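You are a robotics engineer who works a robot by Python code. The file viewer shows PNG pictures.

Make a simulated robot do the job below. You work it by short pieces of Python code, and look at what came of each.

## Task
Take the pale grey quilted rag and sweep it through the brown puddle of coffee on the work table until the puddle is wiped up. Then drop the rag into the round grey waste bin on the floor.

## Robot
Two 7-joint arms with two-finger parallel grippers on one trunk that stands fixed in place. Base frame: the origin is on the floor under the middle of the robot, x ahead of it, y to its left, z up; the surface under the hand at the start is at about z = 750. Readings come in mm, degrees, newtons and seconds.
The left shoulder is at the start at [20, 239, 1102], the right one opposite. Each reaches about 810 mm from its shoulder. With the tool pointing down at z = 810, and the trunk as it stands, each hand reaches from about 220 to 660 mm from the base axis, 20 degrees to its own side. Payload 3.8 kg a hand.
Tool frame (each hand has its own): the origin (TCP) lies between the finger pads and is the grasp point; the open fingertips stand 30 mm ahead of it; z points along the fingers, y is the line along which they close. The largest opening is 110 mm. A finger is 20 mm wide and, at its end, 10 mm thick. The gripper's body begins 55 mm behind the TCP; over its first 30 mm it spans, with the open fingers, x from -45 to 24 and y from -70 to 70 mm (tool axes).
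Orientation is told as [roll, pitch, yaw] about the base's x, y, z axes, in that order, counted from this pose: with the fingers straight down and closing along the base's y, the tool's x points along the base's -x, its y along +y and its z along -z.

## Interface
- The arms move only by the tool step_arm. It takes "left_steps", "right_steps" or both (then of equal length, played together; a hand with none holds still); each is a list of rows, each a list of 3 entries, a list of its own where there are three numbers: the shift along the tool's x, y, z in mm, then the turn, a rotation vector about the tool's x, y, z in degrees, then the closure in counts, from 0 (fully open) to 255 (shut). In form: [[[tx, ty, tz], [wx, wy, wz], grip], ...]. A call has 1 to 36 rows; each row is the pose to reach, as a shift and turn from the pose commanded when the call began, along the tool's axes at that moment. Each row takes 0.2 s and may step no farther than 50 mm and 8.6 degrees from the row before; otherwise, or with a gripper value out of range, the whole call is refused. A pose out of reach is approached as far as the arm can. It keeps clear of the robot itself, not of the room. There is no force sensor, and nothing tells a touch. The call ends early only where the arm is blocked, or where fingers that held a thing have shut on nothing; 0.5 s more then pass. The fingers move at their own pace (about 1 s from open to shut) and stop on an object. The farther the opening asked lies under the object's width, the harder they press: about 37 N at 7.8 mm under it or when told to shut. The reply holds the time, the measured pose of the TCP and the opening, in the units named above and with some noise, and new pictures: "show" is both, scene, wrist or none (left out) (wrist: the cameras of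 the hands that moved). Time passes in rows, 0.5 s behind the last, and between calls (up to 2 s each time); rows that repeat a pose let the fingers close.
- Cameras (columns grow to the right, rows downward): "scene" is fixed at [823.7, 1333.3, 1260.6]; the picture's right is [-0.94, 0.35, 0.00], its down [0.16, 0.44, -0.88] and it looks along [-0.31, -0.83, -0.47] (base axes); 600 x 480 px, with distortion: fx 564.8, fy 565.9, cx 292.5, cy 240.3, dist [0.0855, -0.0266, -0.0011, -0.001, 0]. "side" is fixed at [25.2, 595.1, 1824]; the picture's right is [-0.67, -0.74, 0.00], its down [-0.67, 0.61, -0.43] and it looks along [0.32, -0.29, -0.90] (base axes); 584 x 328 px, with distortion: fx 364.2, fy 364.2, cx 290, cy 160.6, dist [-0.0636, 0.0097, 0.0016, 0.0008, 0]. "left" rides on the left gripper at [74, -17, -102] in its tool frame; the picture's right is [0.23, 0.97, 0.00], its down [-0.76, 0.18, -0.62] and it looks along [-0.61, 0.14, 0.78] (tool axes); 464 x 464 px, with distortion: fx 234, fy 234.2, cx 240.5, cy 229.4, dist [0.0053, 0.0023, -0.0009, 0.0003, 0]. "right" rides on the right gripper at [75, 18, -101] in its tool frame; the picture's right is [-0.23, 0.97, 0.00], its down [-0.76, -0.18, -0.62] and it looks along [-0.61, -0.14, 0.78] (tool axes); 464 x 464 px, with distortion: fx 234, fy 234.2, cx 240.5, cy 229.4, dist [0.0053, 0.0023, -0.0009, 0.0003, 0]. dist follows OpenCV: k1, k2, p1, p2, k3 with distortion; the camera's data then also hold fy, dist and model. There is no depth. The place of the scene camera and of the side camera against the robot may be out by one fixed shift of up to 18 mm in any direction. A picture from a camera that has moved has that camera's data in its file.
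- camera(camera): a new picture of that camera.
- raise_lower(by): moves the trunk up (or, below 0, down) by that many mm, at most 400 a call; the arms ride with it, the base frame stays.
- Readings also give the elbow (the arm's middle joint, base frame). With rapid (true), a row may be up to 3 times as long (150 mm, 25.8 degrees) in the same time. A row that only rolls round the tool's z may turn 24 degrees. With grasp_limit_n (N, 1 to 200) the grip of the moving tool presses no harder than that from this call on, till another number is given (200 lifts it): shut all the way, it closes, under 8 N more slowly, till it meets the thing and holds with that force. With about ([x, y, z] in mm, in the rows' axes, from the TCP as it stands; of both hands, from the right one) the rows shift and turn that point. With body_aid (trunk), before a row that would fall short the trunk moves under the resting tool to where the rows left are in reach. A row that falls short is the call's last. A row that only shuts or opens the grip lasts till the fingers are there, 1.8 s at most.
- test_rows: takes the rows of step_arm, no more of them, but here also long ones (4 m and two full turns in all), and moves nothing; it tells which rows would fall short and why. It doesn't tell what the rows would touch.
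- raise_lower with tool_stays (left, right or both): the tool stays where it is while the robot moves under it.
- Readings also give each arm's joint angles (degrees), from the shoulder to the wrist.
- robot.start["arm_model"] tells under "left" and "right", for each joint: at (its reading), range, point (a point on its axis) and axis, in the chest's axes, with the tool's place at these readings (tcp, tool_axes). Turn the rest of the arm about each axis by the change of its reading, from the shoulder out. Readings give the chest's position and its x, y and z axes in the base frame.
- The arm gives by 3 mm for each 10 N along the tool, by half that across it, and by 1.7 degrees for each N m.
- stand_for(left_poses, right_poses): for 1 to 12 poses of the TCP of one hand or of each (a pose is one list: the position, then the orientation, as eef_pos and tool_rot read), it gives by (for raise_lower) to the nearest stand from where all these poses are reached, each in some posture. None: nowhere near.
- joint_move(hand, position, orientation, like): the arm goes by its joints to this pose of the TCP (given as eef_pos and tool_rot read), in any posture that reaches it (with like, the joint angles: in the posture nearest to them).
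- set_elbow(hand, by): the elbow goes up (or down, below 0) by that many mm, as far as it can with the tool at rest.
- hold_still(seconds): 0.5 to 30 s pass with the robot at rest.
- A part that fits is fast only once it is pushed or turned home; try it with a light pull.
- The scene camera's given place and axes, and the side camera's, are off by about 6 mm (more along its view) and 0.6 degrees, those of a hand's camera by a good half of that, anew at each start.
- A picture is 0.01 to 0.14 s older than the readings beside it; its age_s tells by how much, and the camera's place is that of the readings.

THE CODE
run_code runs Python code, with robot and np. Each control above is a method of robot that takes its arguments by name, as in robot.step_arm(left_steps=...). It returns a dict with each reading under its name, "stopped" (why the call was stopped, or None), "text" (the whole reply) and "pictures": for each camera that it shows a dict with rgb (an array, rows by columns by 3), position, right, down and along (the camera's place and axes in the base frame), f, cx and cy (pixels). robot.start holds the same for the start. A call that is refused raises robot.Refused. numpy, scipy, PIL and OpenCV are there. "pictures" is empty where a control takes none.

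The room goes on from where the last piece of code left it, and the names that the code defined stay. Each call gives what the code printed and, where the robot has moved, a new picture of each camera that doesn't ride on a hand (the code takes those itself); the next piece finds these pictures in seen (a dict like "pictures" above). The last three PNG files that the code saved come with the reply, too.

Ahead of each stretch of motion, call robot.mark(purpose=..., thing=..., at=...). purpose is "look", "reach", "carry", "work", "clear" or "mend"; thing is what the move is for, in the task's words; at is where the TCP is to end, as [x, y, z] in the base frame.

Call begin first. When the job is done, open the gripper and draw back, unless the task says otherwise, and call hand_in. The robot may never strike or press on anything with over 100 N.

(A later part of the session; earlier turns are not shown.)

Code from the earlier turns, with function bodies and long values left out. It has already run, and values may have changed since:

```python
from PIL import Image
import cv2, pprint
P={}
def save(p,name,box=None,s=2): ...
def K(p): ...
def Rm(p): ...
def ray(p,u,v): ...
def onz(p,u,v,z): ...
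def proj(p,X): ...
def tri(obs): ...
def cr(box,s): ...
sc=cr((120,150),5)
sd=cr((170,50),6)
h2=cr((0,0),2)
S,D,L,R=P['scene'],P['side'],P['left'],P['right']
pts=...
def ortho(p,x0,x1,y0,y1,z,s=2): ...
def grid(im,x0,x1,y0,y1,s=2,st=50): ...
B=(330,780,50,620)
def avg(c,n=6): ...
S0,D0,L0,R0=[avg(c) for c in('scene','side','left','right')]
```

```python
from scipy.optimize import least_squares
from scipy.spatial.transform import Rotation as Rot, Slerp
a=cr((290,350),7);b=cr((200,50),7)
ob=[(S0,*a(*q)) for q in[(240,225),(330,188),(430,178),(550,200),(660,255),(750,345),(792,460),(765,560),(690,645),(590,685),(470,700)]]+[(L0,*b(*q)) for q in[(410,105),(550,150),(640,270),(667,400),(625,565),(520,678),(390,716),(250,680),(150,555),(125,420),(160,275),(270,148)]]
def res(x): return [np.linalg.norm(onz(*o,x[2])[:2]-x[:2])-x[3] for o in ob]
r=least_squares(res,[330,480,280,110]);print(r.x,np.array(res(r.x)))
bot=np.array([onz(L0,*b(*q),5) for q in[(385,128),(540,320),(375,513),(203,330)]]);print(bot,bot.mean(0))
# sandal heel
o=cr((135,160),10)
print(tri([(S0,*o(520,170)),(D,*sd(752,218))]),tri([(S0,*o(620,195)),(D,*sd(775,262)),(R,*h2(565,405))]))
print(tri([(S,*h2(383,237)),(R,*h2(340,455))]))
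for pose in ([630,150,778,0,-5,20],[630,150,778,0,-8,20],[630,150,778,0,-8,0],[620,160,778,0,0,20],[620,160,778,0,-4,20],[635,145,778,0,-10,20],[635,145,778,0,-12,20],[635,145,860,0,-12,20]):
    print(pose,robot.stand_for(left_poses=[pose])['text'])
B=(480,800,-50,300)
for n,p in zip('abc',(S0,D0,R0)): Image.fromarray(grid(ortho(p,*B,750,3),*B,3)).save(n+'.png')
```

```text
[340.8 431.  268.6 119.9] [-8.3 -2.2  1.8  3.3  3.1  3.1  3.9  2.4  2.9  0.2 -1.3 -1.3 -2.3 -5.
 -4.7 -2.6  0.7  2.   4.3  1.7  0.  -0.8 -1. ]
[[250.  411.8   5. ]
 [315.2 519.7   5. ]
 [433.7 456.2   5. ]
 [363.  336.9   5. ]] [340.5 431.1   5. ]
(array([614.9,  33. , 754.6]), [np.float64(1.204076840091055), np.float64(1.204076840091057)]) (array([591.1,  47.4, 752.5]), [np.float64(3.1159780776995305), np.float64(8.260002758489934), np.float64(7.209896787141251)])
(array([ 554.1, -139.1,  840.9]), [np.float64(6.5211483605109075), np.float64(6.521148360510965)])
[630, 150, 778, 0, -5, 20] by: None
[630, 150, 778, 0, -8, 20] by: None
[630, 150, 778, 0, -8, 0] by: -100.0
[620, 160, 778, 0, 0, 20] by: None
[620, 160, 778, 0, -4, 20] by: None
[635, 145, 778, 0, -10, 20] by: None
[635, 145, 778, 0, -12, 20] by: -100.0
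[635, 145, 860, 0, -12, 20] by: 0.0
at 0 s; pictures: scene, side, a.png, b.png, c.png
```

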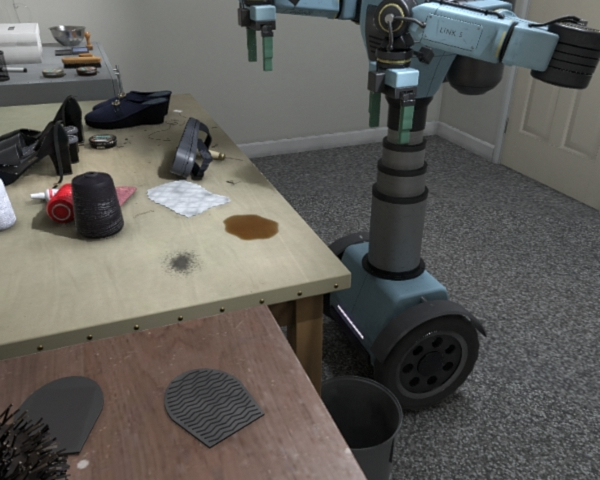

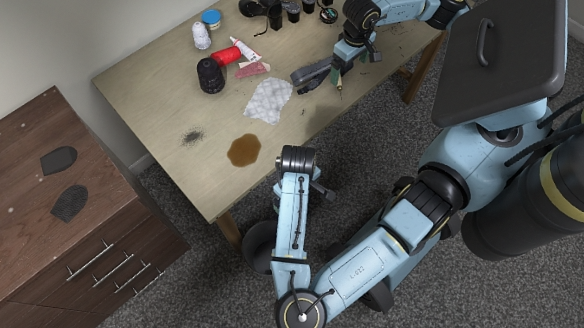

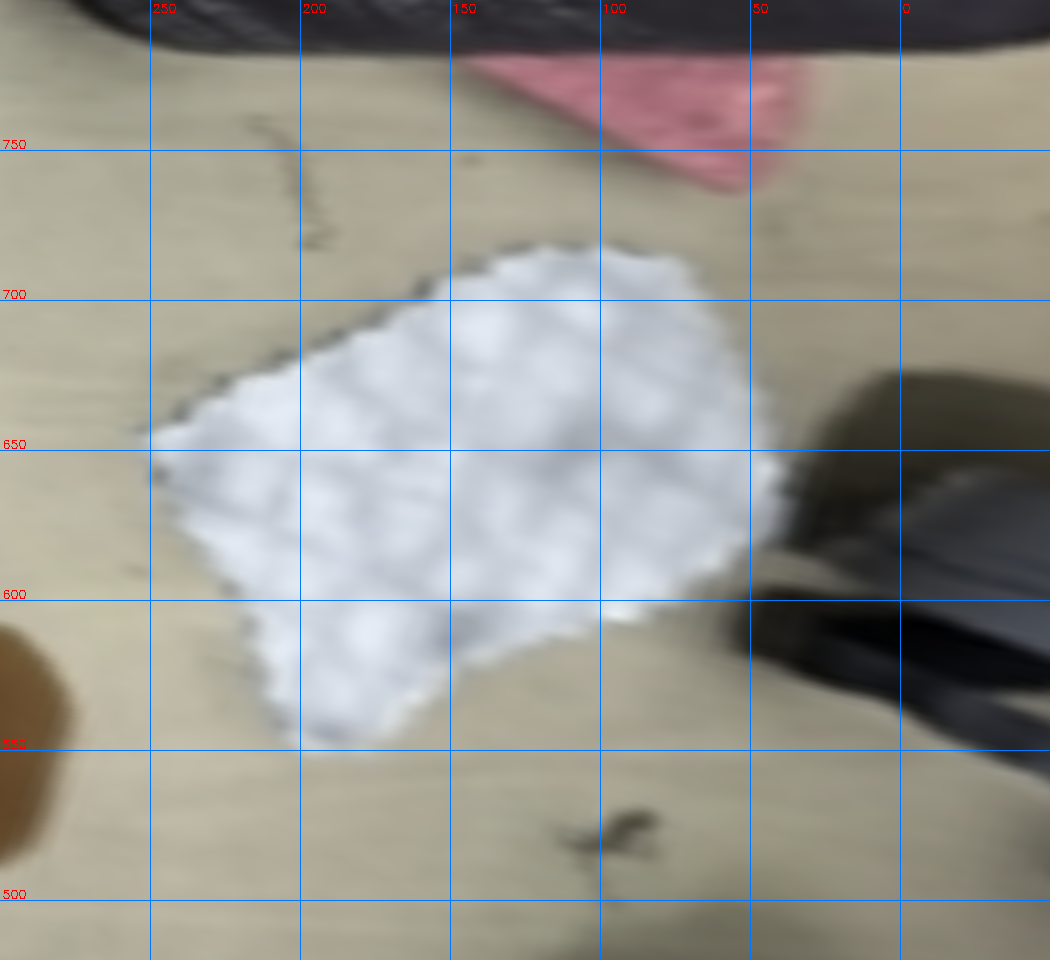

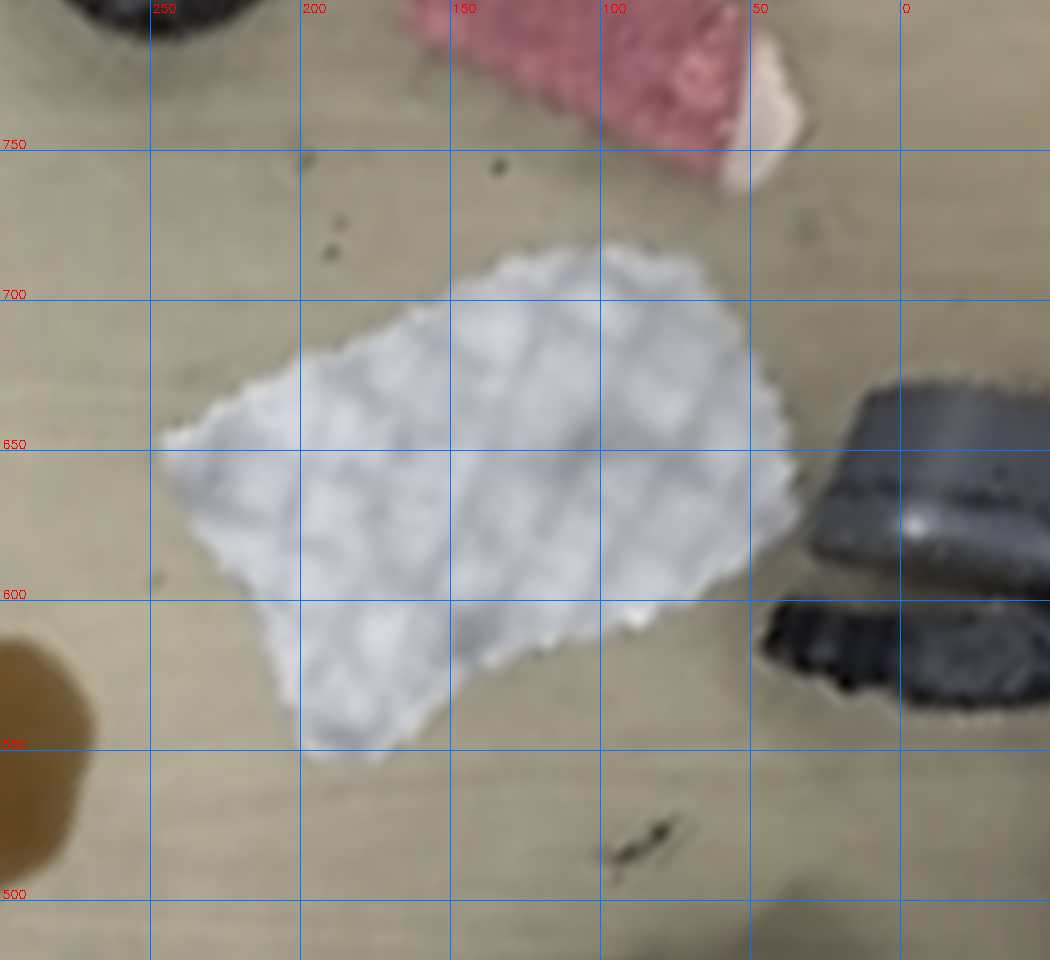

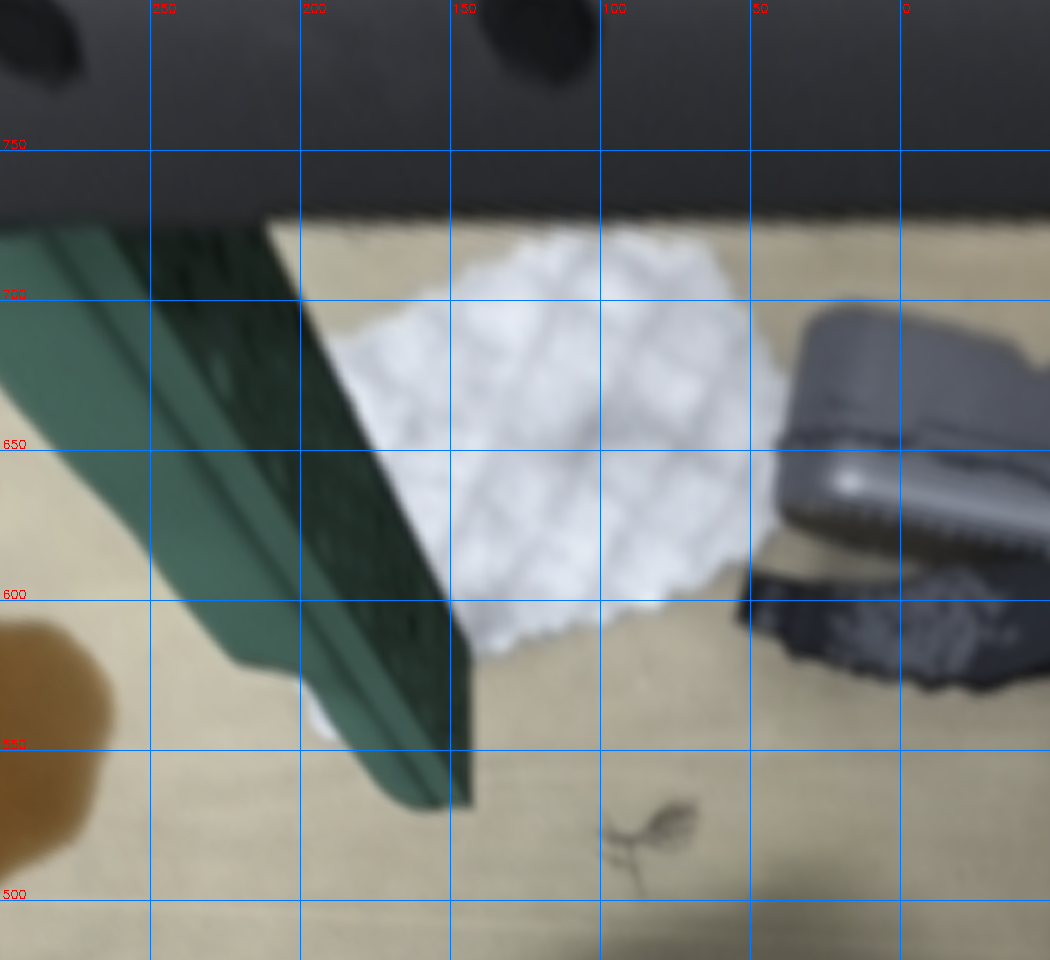

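```python
R0m=np.diag([-1.,1,-1])
def Rof(rpy): return Rot.from_euler('xyz',rpy,degrees=True).as_matrix()@R0m
cmd={'p':np.array([264.3,362.3,952.5]),'R':Rof([0,0,0.05]),'g':0}
def rows_of(poses):
    out=[]
    for p,Rr,g in poses:
        out.append([(cmd['R'].T@(p-cmd['p'])).round(2).tolist(),Rot.from_matrix(cmd['R'].T@Rr).as_rotvec(degrees=True).round(3).tolist(),int(round(g))])
    return out
def ease(n): 
    t=np.arange(1,n+1)/n; return .5-.5*np.cos(np.pi*t)
def line(p,rpy=None,g=None,n=8):
    R1=cmd['R'] if rpy is None else Rof(rpy); g=cmd['g'] if g is None else g
    sl=Slerp([0,1],Rot.from_matrix([cmd['R'],R1]))
    return [(cmd['p']+(np.array(p)-cmd['p'])*s,sl(min(s,1)).as_matrix(),cmd['g']+(g-cmd['g'])*s) for s in ease(n)]
def rep(r):
    print('t',r['clock'],'pos',r['left_eef_pos'],'rot',r['left_tool_rot'],'w',r['left_grip_width'],'stop',r['stopped'],'cmd',cmd['p'],'\n  joints',r['left_joint angles'],'elbow',r['left_elbow'],'chest',r['chest position'],'right',r['right_eef_pos'])
def go(poses,**kw):
    r=robot.step_arm(left_steps=rows_of(poses),**kw)
    cmd['p'],cmd['R'],cmd['g']=poses[-1]
    rep(r)
    if r['stopped']: print(r['text'])
    return r
pre=[624,146,820]
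robot.mark(purpose='reach',thing='pale grey quilted rag',at=pre)
r=robot.raise_lower(by=-110);cmd['p']=cmd['p']+[0,0,-110];rep(r)
ps=line(pre,[0,-12,16],105,n=14)
t=robot.test_rows(left_steps=rows_of(ps+[(np.array([632,146,776.]),ps[-1][1],105)]));print(t['text'])
```

```text
t 1.9 pos [264.8, 361.8, 843.0] rot [0.0, 0.0, 0.1] w 110.2 stop None cmd [264.3 362.3 842.5] 
  joints [-1.9, 85.9, 12.7, 138.4, 95.4, -100.3, 48.5] elbow [46.8, 563.4, 978.5] chest [0.1, -0.1, 994.3] right [421.4, 11.1, 926.0]
left hand would fall short: row 10, 11, 12, 13, 14, 15 (row 10: joint 1, 2 at its end (1 is at the shoulder); short by 35.0 mm and 2.0 degrees; another posture of the arm reaches the last pose; with body_aid the robot looks for a place from which the rows are in reach)
at 2 s; pictures: scene, side
```

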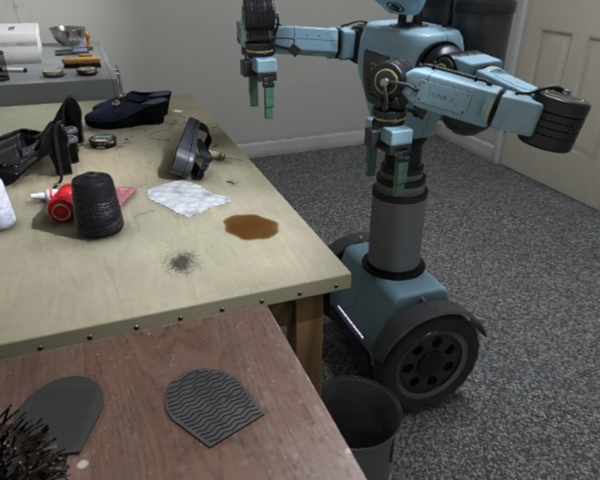

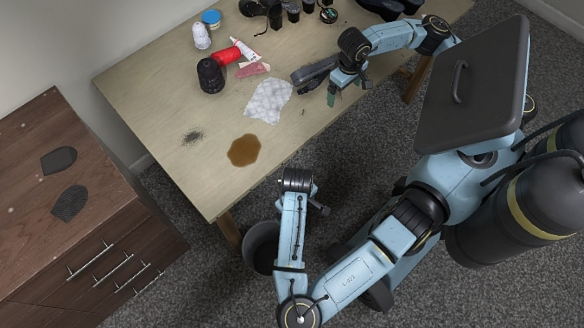

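```python
M=robot.start['arm_model']['left']
def fk(q,chest=np.array([0,0,993.])):
    Rr=np.eye(3);t=np.zeros(3);pts=[]
    for i in range(7):
        p=np.array(M['point'][i]);a=np.array(M['axis'][i]);a/=np.linalg.norm(a)
        pts.append(Rr@p+t+chest)
        Ri=Rot.from_rotvec(a*np.radians(q[i]-M['at'][i])).as_matrix()
        t=t+Rr@(p-Ri@p);Rr=Rr@Ri
    return Rr@np.array(M['tcp'])+t+chest,Rr@np.array(M['tool_axes']).T,np.array(pts)
q0=np.array(r['left_joint angles']);print(fk(q0)[:2])
lo,hi=np.array(M['range']).T
def ik(p,Rr,seed,w=0.02,**kw):
    def f(q):
        a,b,_=fk(q,**kw);return np.r_[a-p,3*Rot.from_matrix(b.T@Rr).as_rotvec(degrees=True),w*(q-seed)]
    s=least_squares(f,seed,bounds=(lo,hi));return s.x,np.linalg.norm(s.fun[:6])
for z in(776,820,860):
  for seed in([85,10,-75,40,90,-90,20],[70,10,-40,40,50,-90,20]):
    q,e=ik(np.array([624,146,z]),Rof([0,-12,16]),np.array(seed,float));print(z,q,round(e,2),fk(q)[2][3])
q,e=ik(np.array([624,146,840]),Rof([0,-12,16]),np.array([80,10,-65,40,80,-90,20.]))
for s in np.linspace(0,1,11):
    a,b,c=fk(q0+(q-q0)*s);print(round(s,1),a,b[:,2].round(2).tolist(),c[3])
Rg=Rof([0,-12,16])
for via in([400,400,830],[450,362,830],[500,420,830],[400,330,810],[350,250,830],[300,450,830],[560,330,830]):
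    t=robot.test_rows(left_steps=rows_of([(np.array(via,float),Rof([0,-6,8]),50),(np.array(pre,float),Rg,105),(np.array([632,146,776.]),Rg,105)]));print(via,t['text'])
```

```text
(array([264.4, 362. , 841.1]), array([[-1., -0., -0.],
       [-0.,  1.,  0.],
       [ 0.,  0., -1.]]))
776 [ 83.5  16.  -82.7  55.5  71.9 -84.1  55.4] 0.01 [336.3 299.7 960.8]
776 [ 68.2   8.7 -45.3  55.5  38.2 -99.   45.1] 0.01 [326.5 266.7 892.6]
820 [ 87.5  16.1 -81.7  55.9  73.9 -88.1  55. ] 0.01 [337.7 300.3 983.4]
820 [  72.2    8.5  -44.5   55.9   39.6 -103.2   45.1] 0.01 [333.  266.  914.8]
860 [ 91.3  15.6 -80.9  54.8  75.7 -91.4  54.1] 0.01 [ 338.2  297.4 1004.6]
860 [  76.4    7.9  -43.8   54.8   40.8 -106.5   44.7] 0.01 [338.1 263.  938. ]
0.0 [264.4 362.  841.1] [-0.0, 0.0, -1.0] [ 48.2 560.8 975.4]
0.1 [301.6 370.9 827.8] [0.04, -0.12, -0.99] [ 56.4 555.5 936.4]
0.2 [339.8 371.7 810.4] [0.06, -0.22, -0.97] [ 75.8 544.2 901.2]
0.3 [379.6 361.7 791.8] [0.07, -0.3, -0.95] [105.1 527.2 873.1]
0.4 [420.4 340.3 775.4] [0.07, -0.35, -0.93] [141.7 504.9 854.6]
0.5 [460.9 309.3 764.1] [0.06, -0.37, -0.93] [182.6 477.9 847.3]
0.6 [499.3 272.1 760. ] [0.04, -0.36, -0.93] [224.4 446.6 852.1]
0.7 [534.6 233.2 764.3] [0.04, -0.31, -0.95] [263.8 411.8 868.7]
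0.8 [566.8 197.1 777.9] [0.06, -0.22, -0.97] [297.5 374.3 895.8]
0.9 [596.5 167.4 802.3] [0.11, -0.09, -0.99] [323.  334.8 931.4]
1.0 [624. 146. 840.] [0.2, 0.06, -0.98] [338.3 294.1 972.8]
[400, 400, 830] left hand would fall short: row 2, 3 (row 2: joint 1, 2 at its end (1 is at the shoulder); short by 112.0 mm and 3.0 degrees; another posture of the arm reaches the last pose; with body_aid the robot looks for a place from which the rows are in reach)
[450, 362, 830] left hand would fall short: row 2, 3 (row 2: joint 1, 2 at its end (1 is at the shoulder); short by 114.0 mm and 4.0 degrees; another posture of the arm reaches the last pose; with body_aid the robot looks for a place from which the rows are in reach)
[500, 420, 830] left hand would fall short: row 2, 3 (row 2: joint 1, 2 at its end (1 is at the shoulder); short by 128.0 mm and 4.0 degrees; another posture of the arm reaches the last pose; with body_aid the robot looks for a place from which the rows are in reach)
[400, 330, 810] left hand would fall short: row 2, 3 (row 2: joint 1, 2 at its end (1 is at the shoulder); short by 114.0 mm and 4.0 degrees; another posture of the arm reaches the last pose; with body_aid the robot looks for a place from which the rows are in reach)
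[350, 250, 830] left hand would fall short: row 2, 3 (row 2: joint 1, 2 at its end (1 is at the shoulder); short by 121.0 mm and 4.0 degrees; another posture of the arm reaches the last pose; with body_aid the robot looks for a place from which the rows are in reach)
[300, 450, 830] left hand would fall short: row 2, 3 (row 2: joint 1, 2 at its end (1 is at the shoulder); short by 111.0 mm and 2.0 degrees; another posture of the arm reaches the last pose; with body_aid the robot looks for a place from which the rows are in reach)
[560, 330, 830] left hand would fall short: row 2, 3 (row 2: joint 1, 2 at its end (1 is at the shoulder); short by 143.0 mm and 7.0 degrees; another posture of the arm reaches the last pose; with body_aid the robot looks for a place from which the rows are in reach)
at 2 s; pictures: scene, side
```

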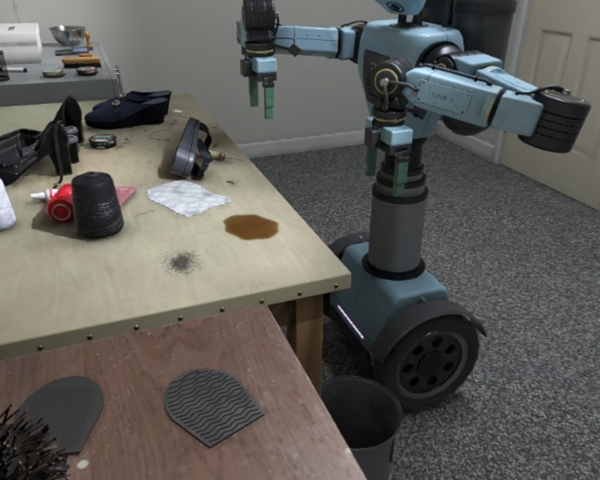

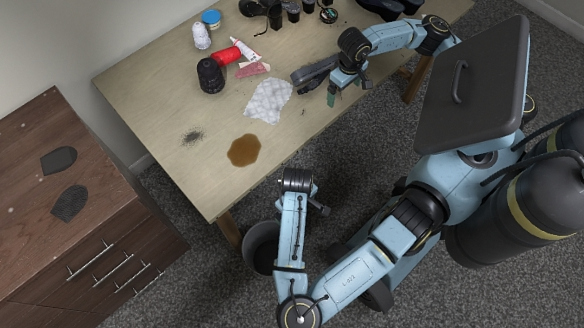

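```python
ok=[]
for via in([330,340,800],[330,340,842],[330,340,900],[380,320,800],[300,355,810],[330,340,770]):
  for rpy in([0,-12,0],[0,-20,0],[-12,-12,0],[12,0,0],[0,10,0],[0,-12,-25],[0,-12,25],[-20,-20,0],[-15,0,0],[12,-12,0]):
    t=robot.test_rows(left_steps=rows_of([(np.array(via,float),Rof(rpy),50),(np.array(pre,float),Rg,105),(np.array([632,146,776.]),Rg,105)]))
    if 'would fall short' not in t['text']: ok.append((via,rpy));print(via,rpy,t['text'])
print(len(ok),{k:v for k,v in t.items() if k!='pictures'})
```

```text
[330, 340, 800] [-20, -20, 0] every row is in reach
[330, 340, 842] [-20, -20, 0] every row is in reach
[330, 340, 900] [-20, -20, 0] every row is in reach
[300, 355, 810] [0, -12, 0] every row is in reach
[300, 355, 810] [-12, -12, 0] every row is in reach
[300, 355, 810] [0, -12, -25] every row is in reach
[300, 355, 810] [-20, -20, 0] every row is in reach
[300, 355, 810] [-15, 0, 0] every row is in reach
[330, 340, 770] [-12, -12, 0] every row is in reach
[330, 340, 770] [-20, -20, 0] every row is in reach
10 {'stopped': None, 'text': 'left hand would fall short: row 2, 3 (row 2: joint 1, 2 at its end (1 is at the shoulder); short by 124.0 mm and 6.0 degrees; another posture of the arm reaches the last pose; with body_aid the robot looks for a place from which the rows are in reach)', 'left hand would fall short': 'row 2, 3 (row 2: joint 1, 2 at its end (1 is at the shoulder); short by 124.0 mm and 6.0 degrees; another posture of the arm reaches the last pose; with body_aid the robot looks for a place from which the rows are in reach)'}
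at 2 s; pictures: scene, side
```

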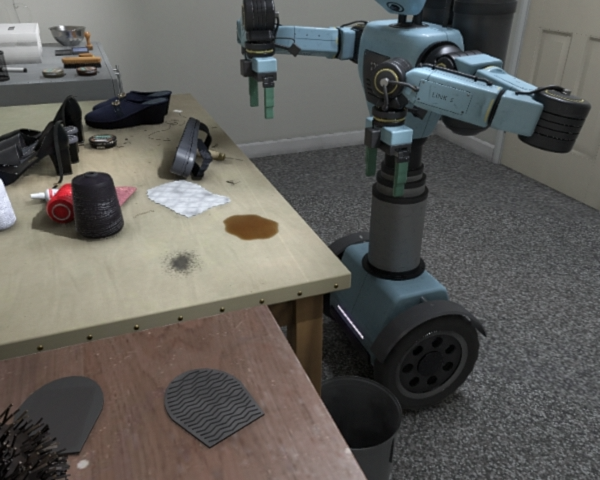

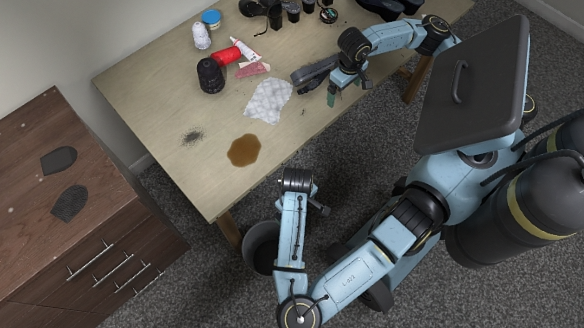

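```python
from scipy.interpolate import PchipInterpolator, CubicHermiteSpline
def cur6(): return np.r_[cmd['p'],Rot.from_matrix(cmd['R']@R0m.T).as_euler('xyz',degrees=True),cmd['g']]
def spl(keys):
    ts=np.array([0]+[k[0] for k in keys],float);V=np.array([cur6()]+[k[1] for k in keys],float)
    d=PchipInterpolator(ts,V).derivative()(ts);d[0]=0;d[-1]=0
    f=CubicHermiteSpline(ts,V,d)
    return [(v[:3],Rof(v[3:6]),v[6]) for v in f(np.arange(1,ts[-1]+1))]
def steps(ps):
    a=[(cmd['p'],cmd['R'],0)]+ps
    return round(max(np.linalg.norm(x[0]-y[0]) for x,y in zip(a,a[1:])),1),round(max(np.degrees(Rot.from_matrix(x[1].T@y[1]).magnitude()) for x,y in zip(a,a[1:])),1)
for via in([315,345,835],[320,335,830],[325,330,842],[310,350,825],[335,325,830]):
  for rpy in([0,-14,0],[-6,-14,0],[-10,-16,0],[-14,-18,0]):
    ps=spl([(5,via+rpy+[25]),(17,pre+[0,-12,16,105])])
    t=robot.test_rows(left_steps=rows_of(ps+[(np.array([632,146,776.]),Rg,105)]));print(via,rpy,steps(ps),t['text'][:50])
```

```text
[315, 345, 835] [0, -14, 0] (np.float64(42.7), np.float64(4.1)) left hand would fall short: row 13, 14, 15, 16, 17
[315, 345, 835] [-6, -14, 0] (np.float64(42.7), np.float64(4.5)) every row is in reach
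[315, 345, 835] [-10, -16, 0] (np.float64(42.7), np.float64(5.6)) every row is in reach
[315, 345, 835] [-14, -18, 0] (np.float64(42.7), np.float64(6.8)) every row is in reach
[320, 335, 830] [0, -14, 0] (np.float64(41.0), np.float64(4.1)) left hand would fall short: row 13, 14, 15, 16, 17
[320, 335, 830] [-6, -14, 0] (np.float64(41.0), np.float64(4.5)) left hand would fall short: row 13, 14, 15, 16, 17
[320, 335, 830] [-10, -16, 0] (np.float64(41.0), np.float64(5.6)) every row is in reach
[320, 335, 830] [-14, -18, 0] (np.float64(41.0), np.float64(6.8)) every row is in reach
[325, 330, 842] [0, -14, 0] (np.float64(40.0), np.float64(4.1)) left hand would fall short: row 13, 14, 15, 16, 17
[325, 330, 842] [-6, -14, 0] (np.float64(40.0), np.float64(4.5)) left hand would fall short: row 13, 14, 15, 16, 17
[325, 330, 842] [-10, -16, 0] (np.float64(40.0), np.float64(5.6)) every row is in reach
[325, 330, 842] [-14, -18, 0] (np.float64(40.0), np.float64(6.8)) every row is in reach
[310, 350, 825] [0, -14, 0] (np.float64(43.8), np.float64(4.1)) left hand would fall short: row 13, 14, 15, 16, 17
[310, 350, 825] [-6, -14, 0] (np.float64(43.8), np.float64(4.5)) every row is in reach
[310, 350, 825] [-10, -16, 0] (np.float64(43.8), np.float64(5.6)) every row is in reach
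[310, 350, 825] [-14, -18, 0] (np.float64(43.8), np.float64(6.8)) every row is in reach
[335, 325, 830] [0, -14, 0] (np.float64(38.3), np.float64(4.1)) left hand would fall short: row 13, 14, 15, 16, 17
[335, 325, 830] [-6, -14, 0] (np.float64(38.3), np.float64(4.5)) left hand would fall short: row 13, 14, 15, 16, 17
[335, 325, 830] [-10, -16, 0] (np.float64(38.3), np.float64(5.6)) every row is in reach
[335, 325, 830] [-14, -18, 0] (np.float64(38.3), np.float64(6.8)) every row is in reach
at 2 s; pictures: scene, side
```

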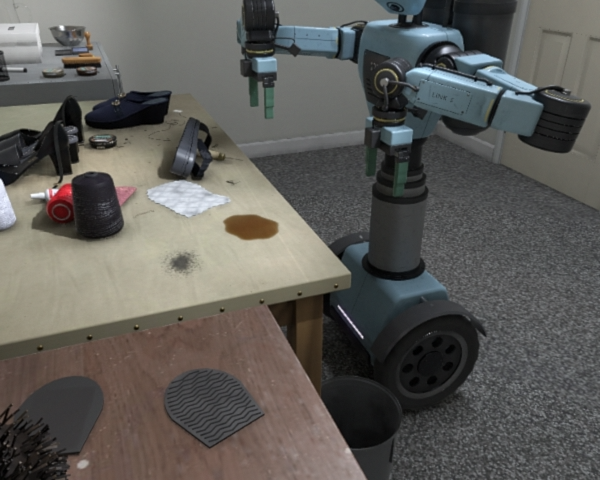

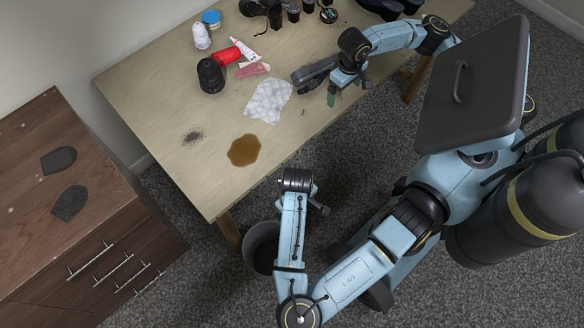

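```python
L1=avg('left',3);R1=avg('right',3)
pre=[620,148,828]
ps=spl([(5,[315,345,838,-13,-17,0,25]),(17,pre+[0,-12,16,105])])
t=robot.test_rows(left_steps=rows_of(ps+[(np.array([632,146,776.]),Rg,105)]));print(t['text'])
assert 'every row' in t['text']
robot.mark(purpose='reach',thing='pale grey quilted rag',at=pre)
r=go(ps)
L2=avg('left',3);R2=avg('right',3)
save(L2,'a.png');save(R2,'b.png');save(L1,'c.png')
```

```text
every row is in reach
t 5.6 pos [619.6, 147.1, 829.3] rot [0.1, -12.1, 16.0] w 64.8 stop None cmd [620. 148. 828.] 
  joints [77.4, 13.4, -57.4, 58.3, 53.1, -100.1, 50.6] elbow [334.2, 290.1, 940.7] chest [1.4, -0.6, 990.9] right [421.6, 11.2, 925.7]
at 6 s; pictures: scene, side, a.png, b.png, c.png
```

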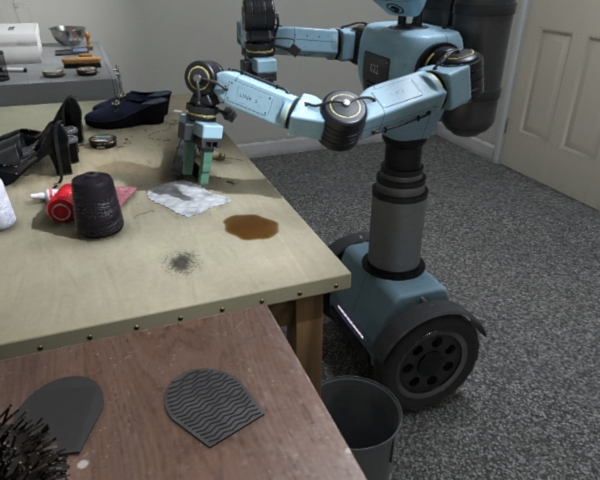

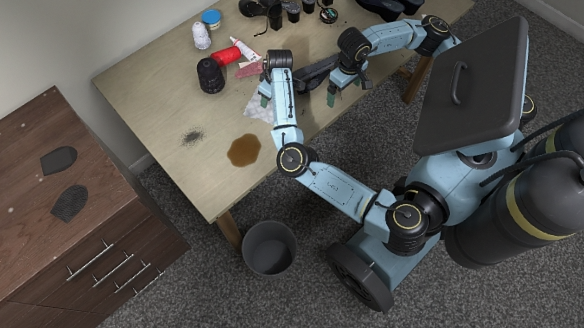

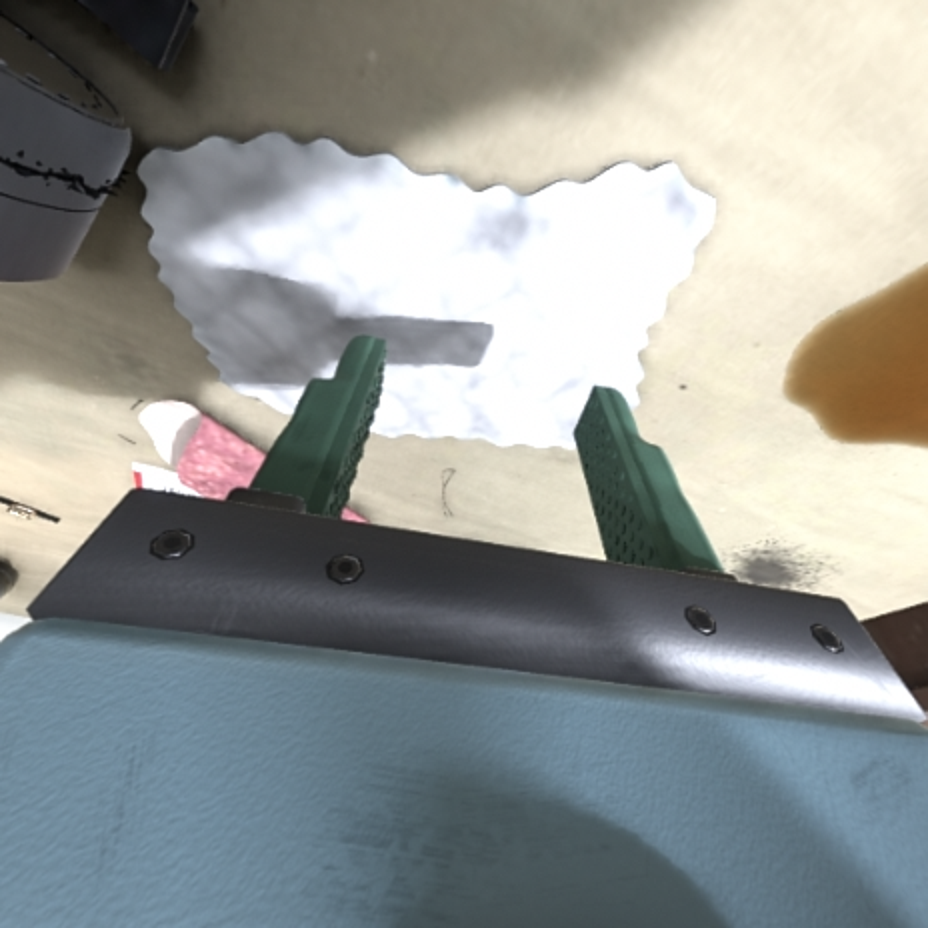

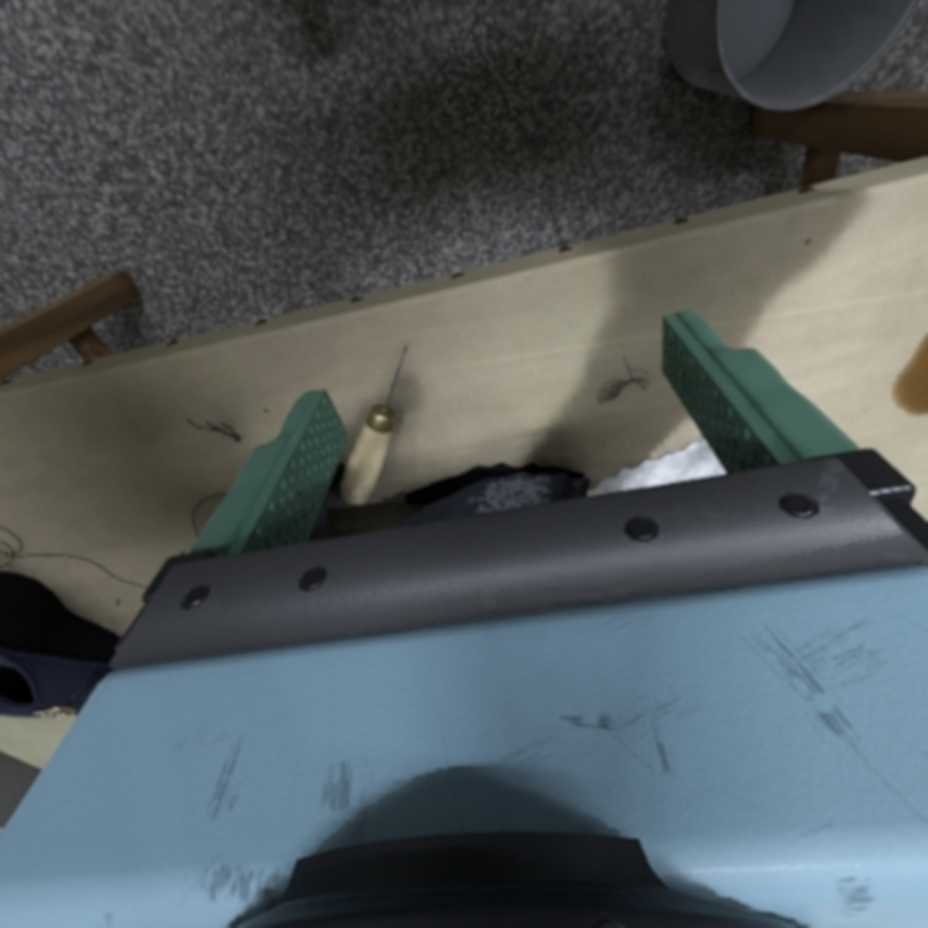

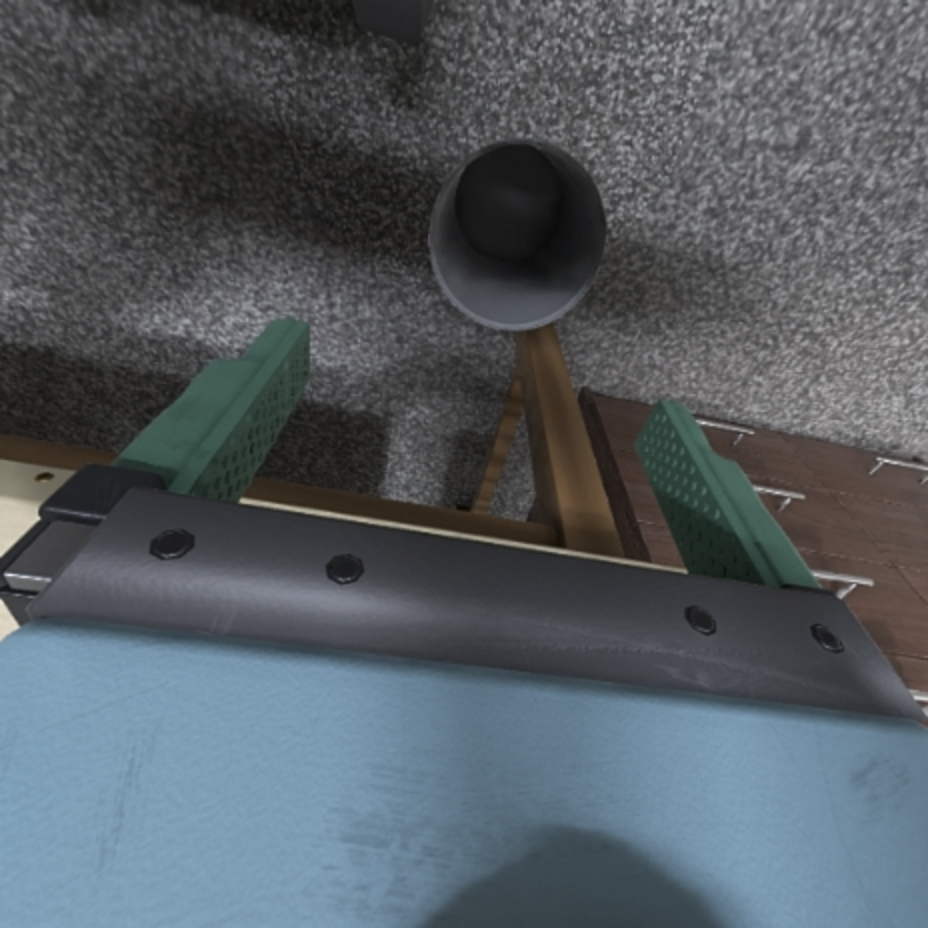

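```python
for k,(u,v) in {'speck':((727,203),(807,241)),'speck2':((311,345),(266,410)),'thr':((285,368),(238,438)),'thr2':((597,317),(630,379))}.items():
    print(k,tri([(R0,*h2(*u)),(R2,*h2(*v))]))
# camera mount check with the fingertips
Rt=Rof(r['left_tool_rot']);pt=np.array(r['left_eef_pos'])
for y in(-32.4,32.4):
    for x in(10,-10): print(x,y,proj(L2,pt+Rt@[x,y,30])*2+.5)
print(tri([(L2,*h2(682,386)),(D,*sd(488,437)),(S,*sc(447,322))]))
B=(480,800,0,380)
Image.fromarray(grid(ortho(L2,*B,750,3),*B,3)).save('a.png')
Image.fromarray(grid(ortho(D0,*B,750,3),*B,3)).save('b.png')
```

```text
speck (array([454.1, 188.2, 748.2]), [np.float64(0.15492742958827235), np.float64(0.1549274295882757)])
speck2 (array([ 491.1, -165.3,  738.7]), [np.float64(0.8517949077803045), np.float64(0.8517949077804934)])
thr (array([ 506.8, -197.4,  741.2]), [np.float64(0.18450878945210097), np.float64(0.18450878945201069)])
thr2 (array([519.2,  89.7, 748. ]), [np.float64(0.8892957482253374), np.float64(0.8892957482254686)])
10 -32.4 [[378.5 340.2]]
-10 -32.4 [[372.9 396.6]]
10 32.4 [[583.  383.7]]
-10 32.4 [[562.2 433.6]]
(array([611.4, 246.5, 747.7]), [np.float64(5.8677631221142), np.float64(3.1949927782043233), np.float64(2.7884620872465034)])
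at 6 s; pictures: a.png, b.png
```

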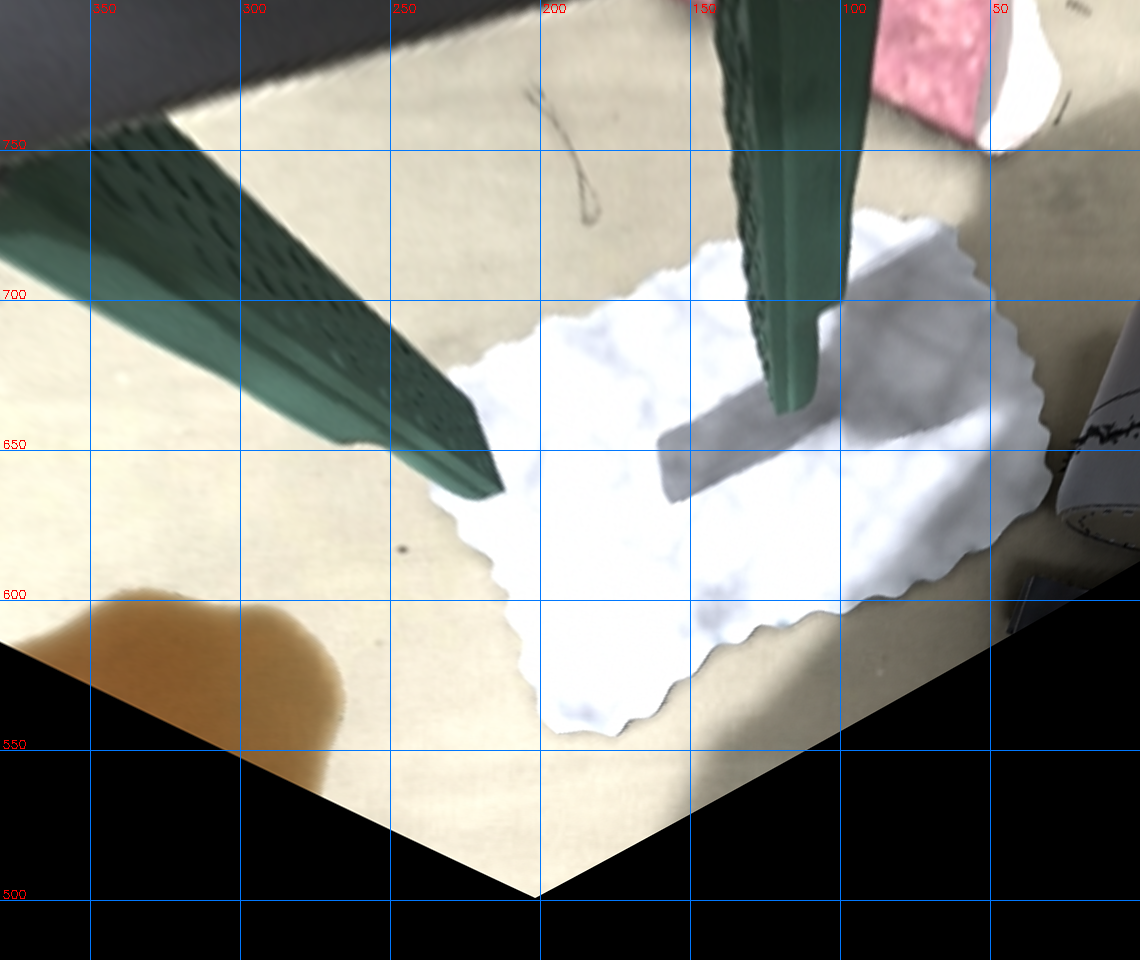

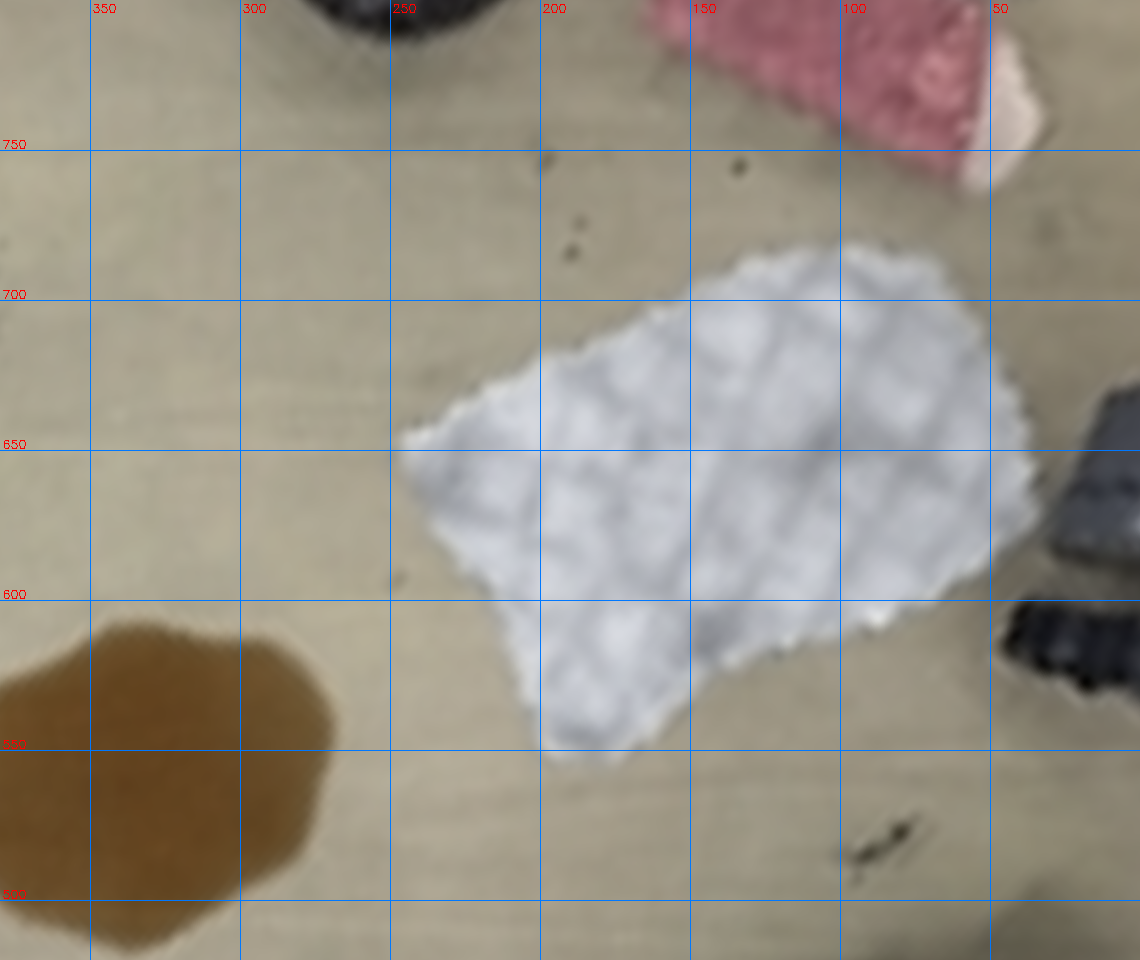

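```python
def meas(n=8):
    rs=[robot.camera(camera='left') for _ in range(n)]
    if 'left_eef_pos' in rs[0]:
        return np.mean([x['left_eef_pos'] for x in rs],0),np.mean([x['left_tool_rot'] for x in rs],0),np.mean([x['left_grip_width'] for x in rs])
    return np.mean([x['pictures']['left']['position'] for x in rs],0)
print(meas())
g=[636,142,779]
ps=line(g,[0,-11,16],105,n=7)
t=robot.test_rows(left_steps=rows_of(ps));print(t['text'])
assert 'every row' in t['text']
robot.mark(purpose='reach',thing='pale grey quilted rag',at=g)
r=go(ps);print(meas())
L3=avg('left',2);save(L3,'a.png');save(avg('scene',3),'b.png',box=(120,110,300,260),s=6)
```

```text
[533.  105.8 913. ]
every row is in reach
t 7.4 pos [634.5, 142.7, 783.0] rot [0.2, -10.7, 15.7] w 64.7 stop None cmd [636. 142. 779.] 
  joints [76.0, 8.9, -58.2, 47.1, 51.3, -93.5, 46.0] elbow [338.4, 265.9, 929.3] chest [-1.7, -0.2, 991.7] right [420.9, 11.2, 924.8]
[551.4 100.4 869.4]
at 7 s; pictures: scene, side, a.png, b.png
```

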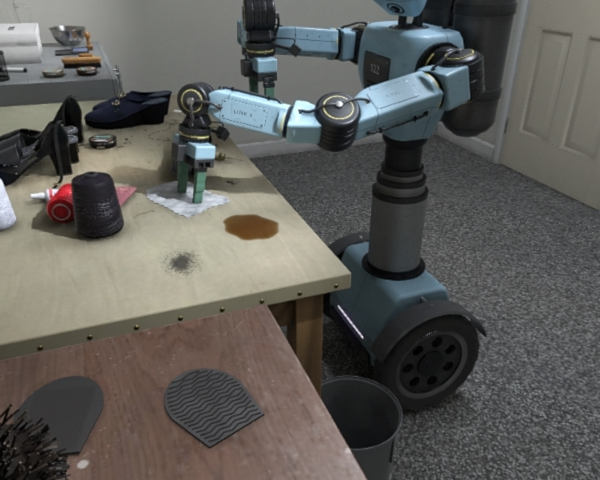

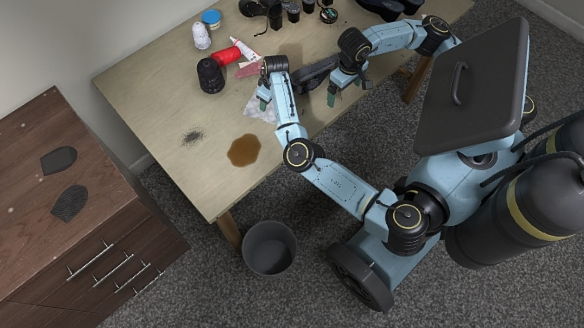

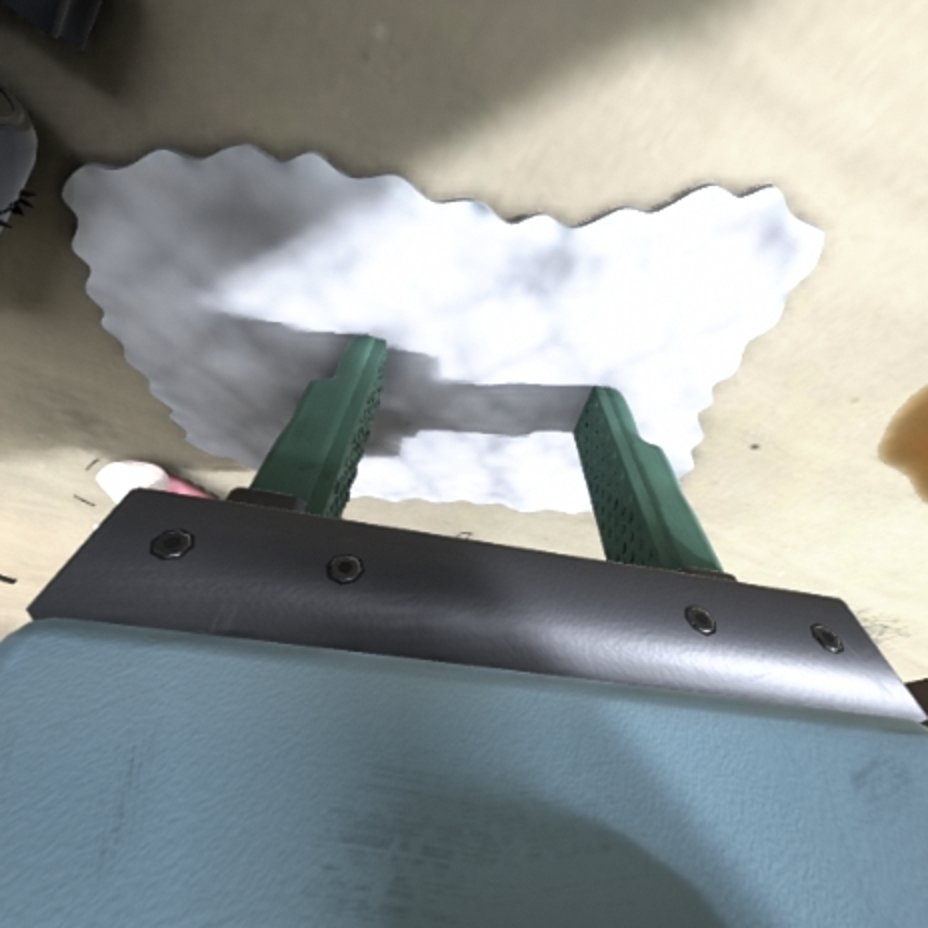

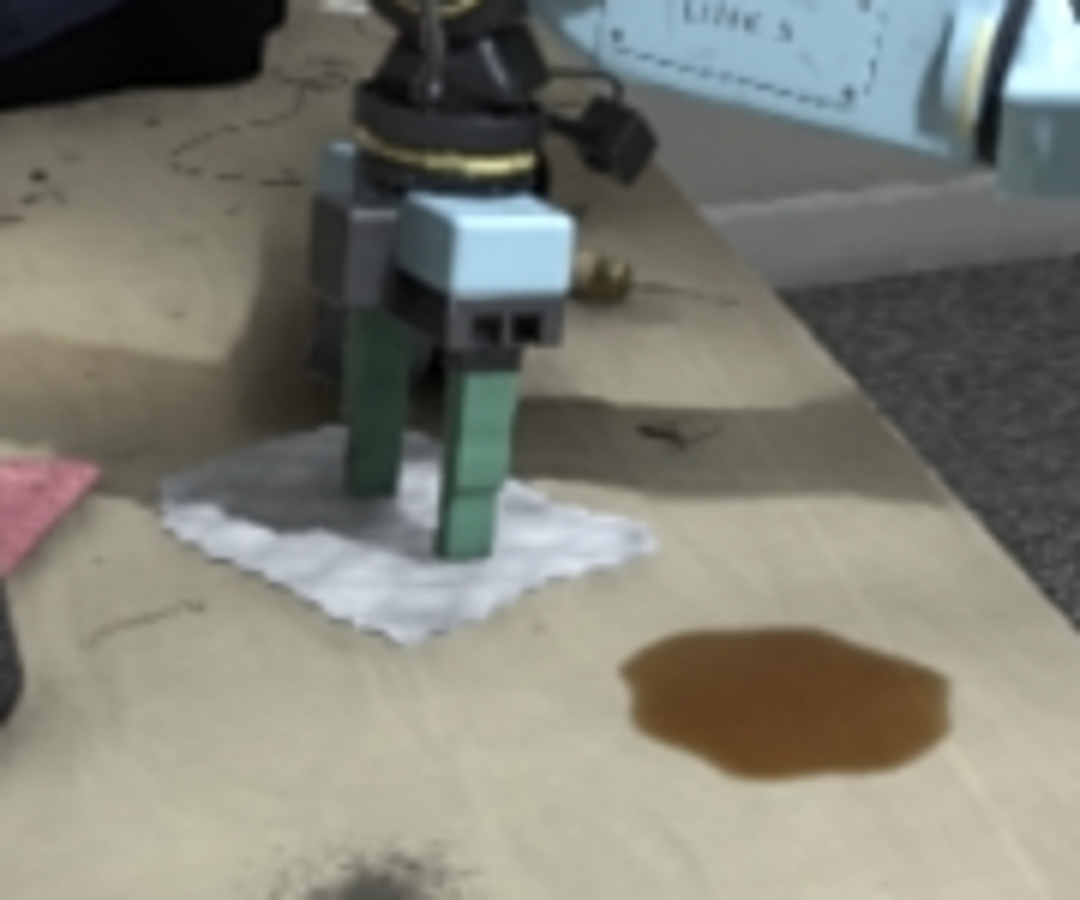

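```python
robot.mark(purpose='reach',thing='pale grey quilted rag',at=g)
ps=[(cmd['p'].copy(),cmd['R'],x) for x in(135,165,195,225,255)]
r=go(ps[-1:]);print(meas())
L4=avg('left',2);save(L4,'a.png');save(avg('scene',3),'b.png',box=(120,110,300,260),s=6)
```

```text
t 12.6 pos [636.8, 141.6, 783.6] rot [-0.1, -11.4, 15.8] w 5.1 stop None cmd [636. 142. 779.] 
  joints [75.7, 9.2, -58.1, 48.1, 50.9, -93.2, 46.5] elbow [335.7, 265.0, 926.1] chest [-1.3, -0.2, 991.6] right [421.2, 11.1, 924.7]
[551.3 100.9 867.6]
at 13 s; pictures: scene, side, a.png, b.png
```

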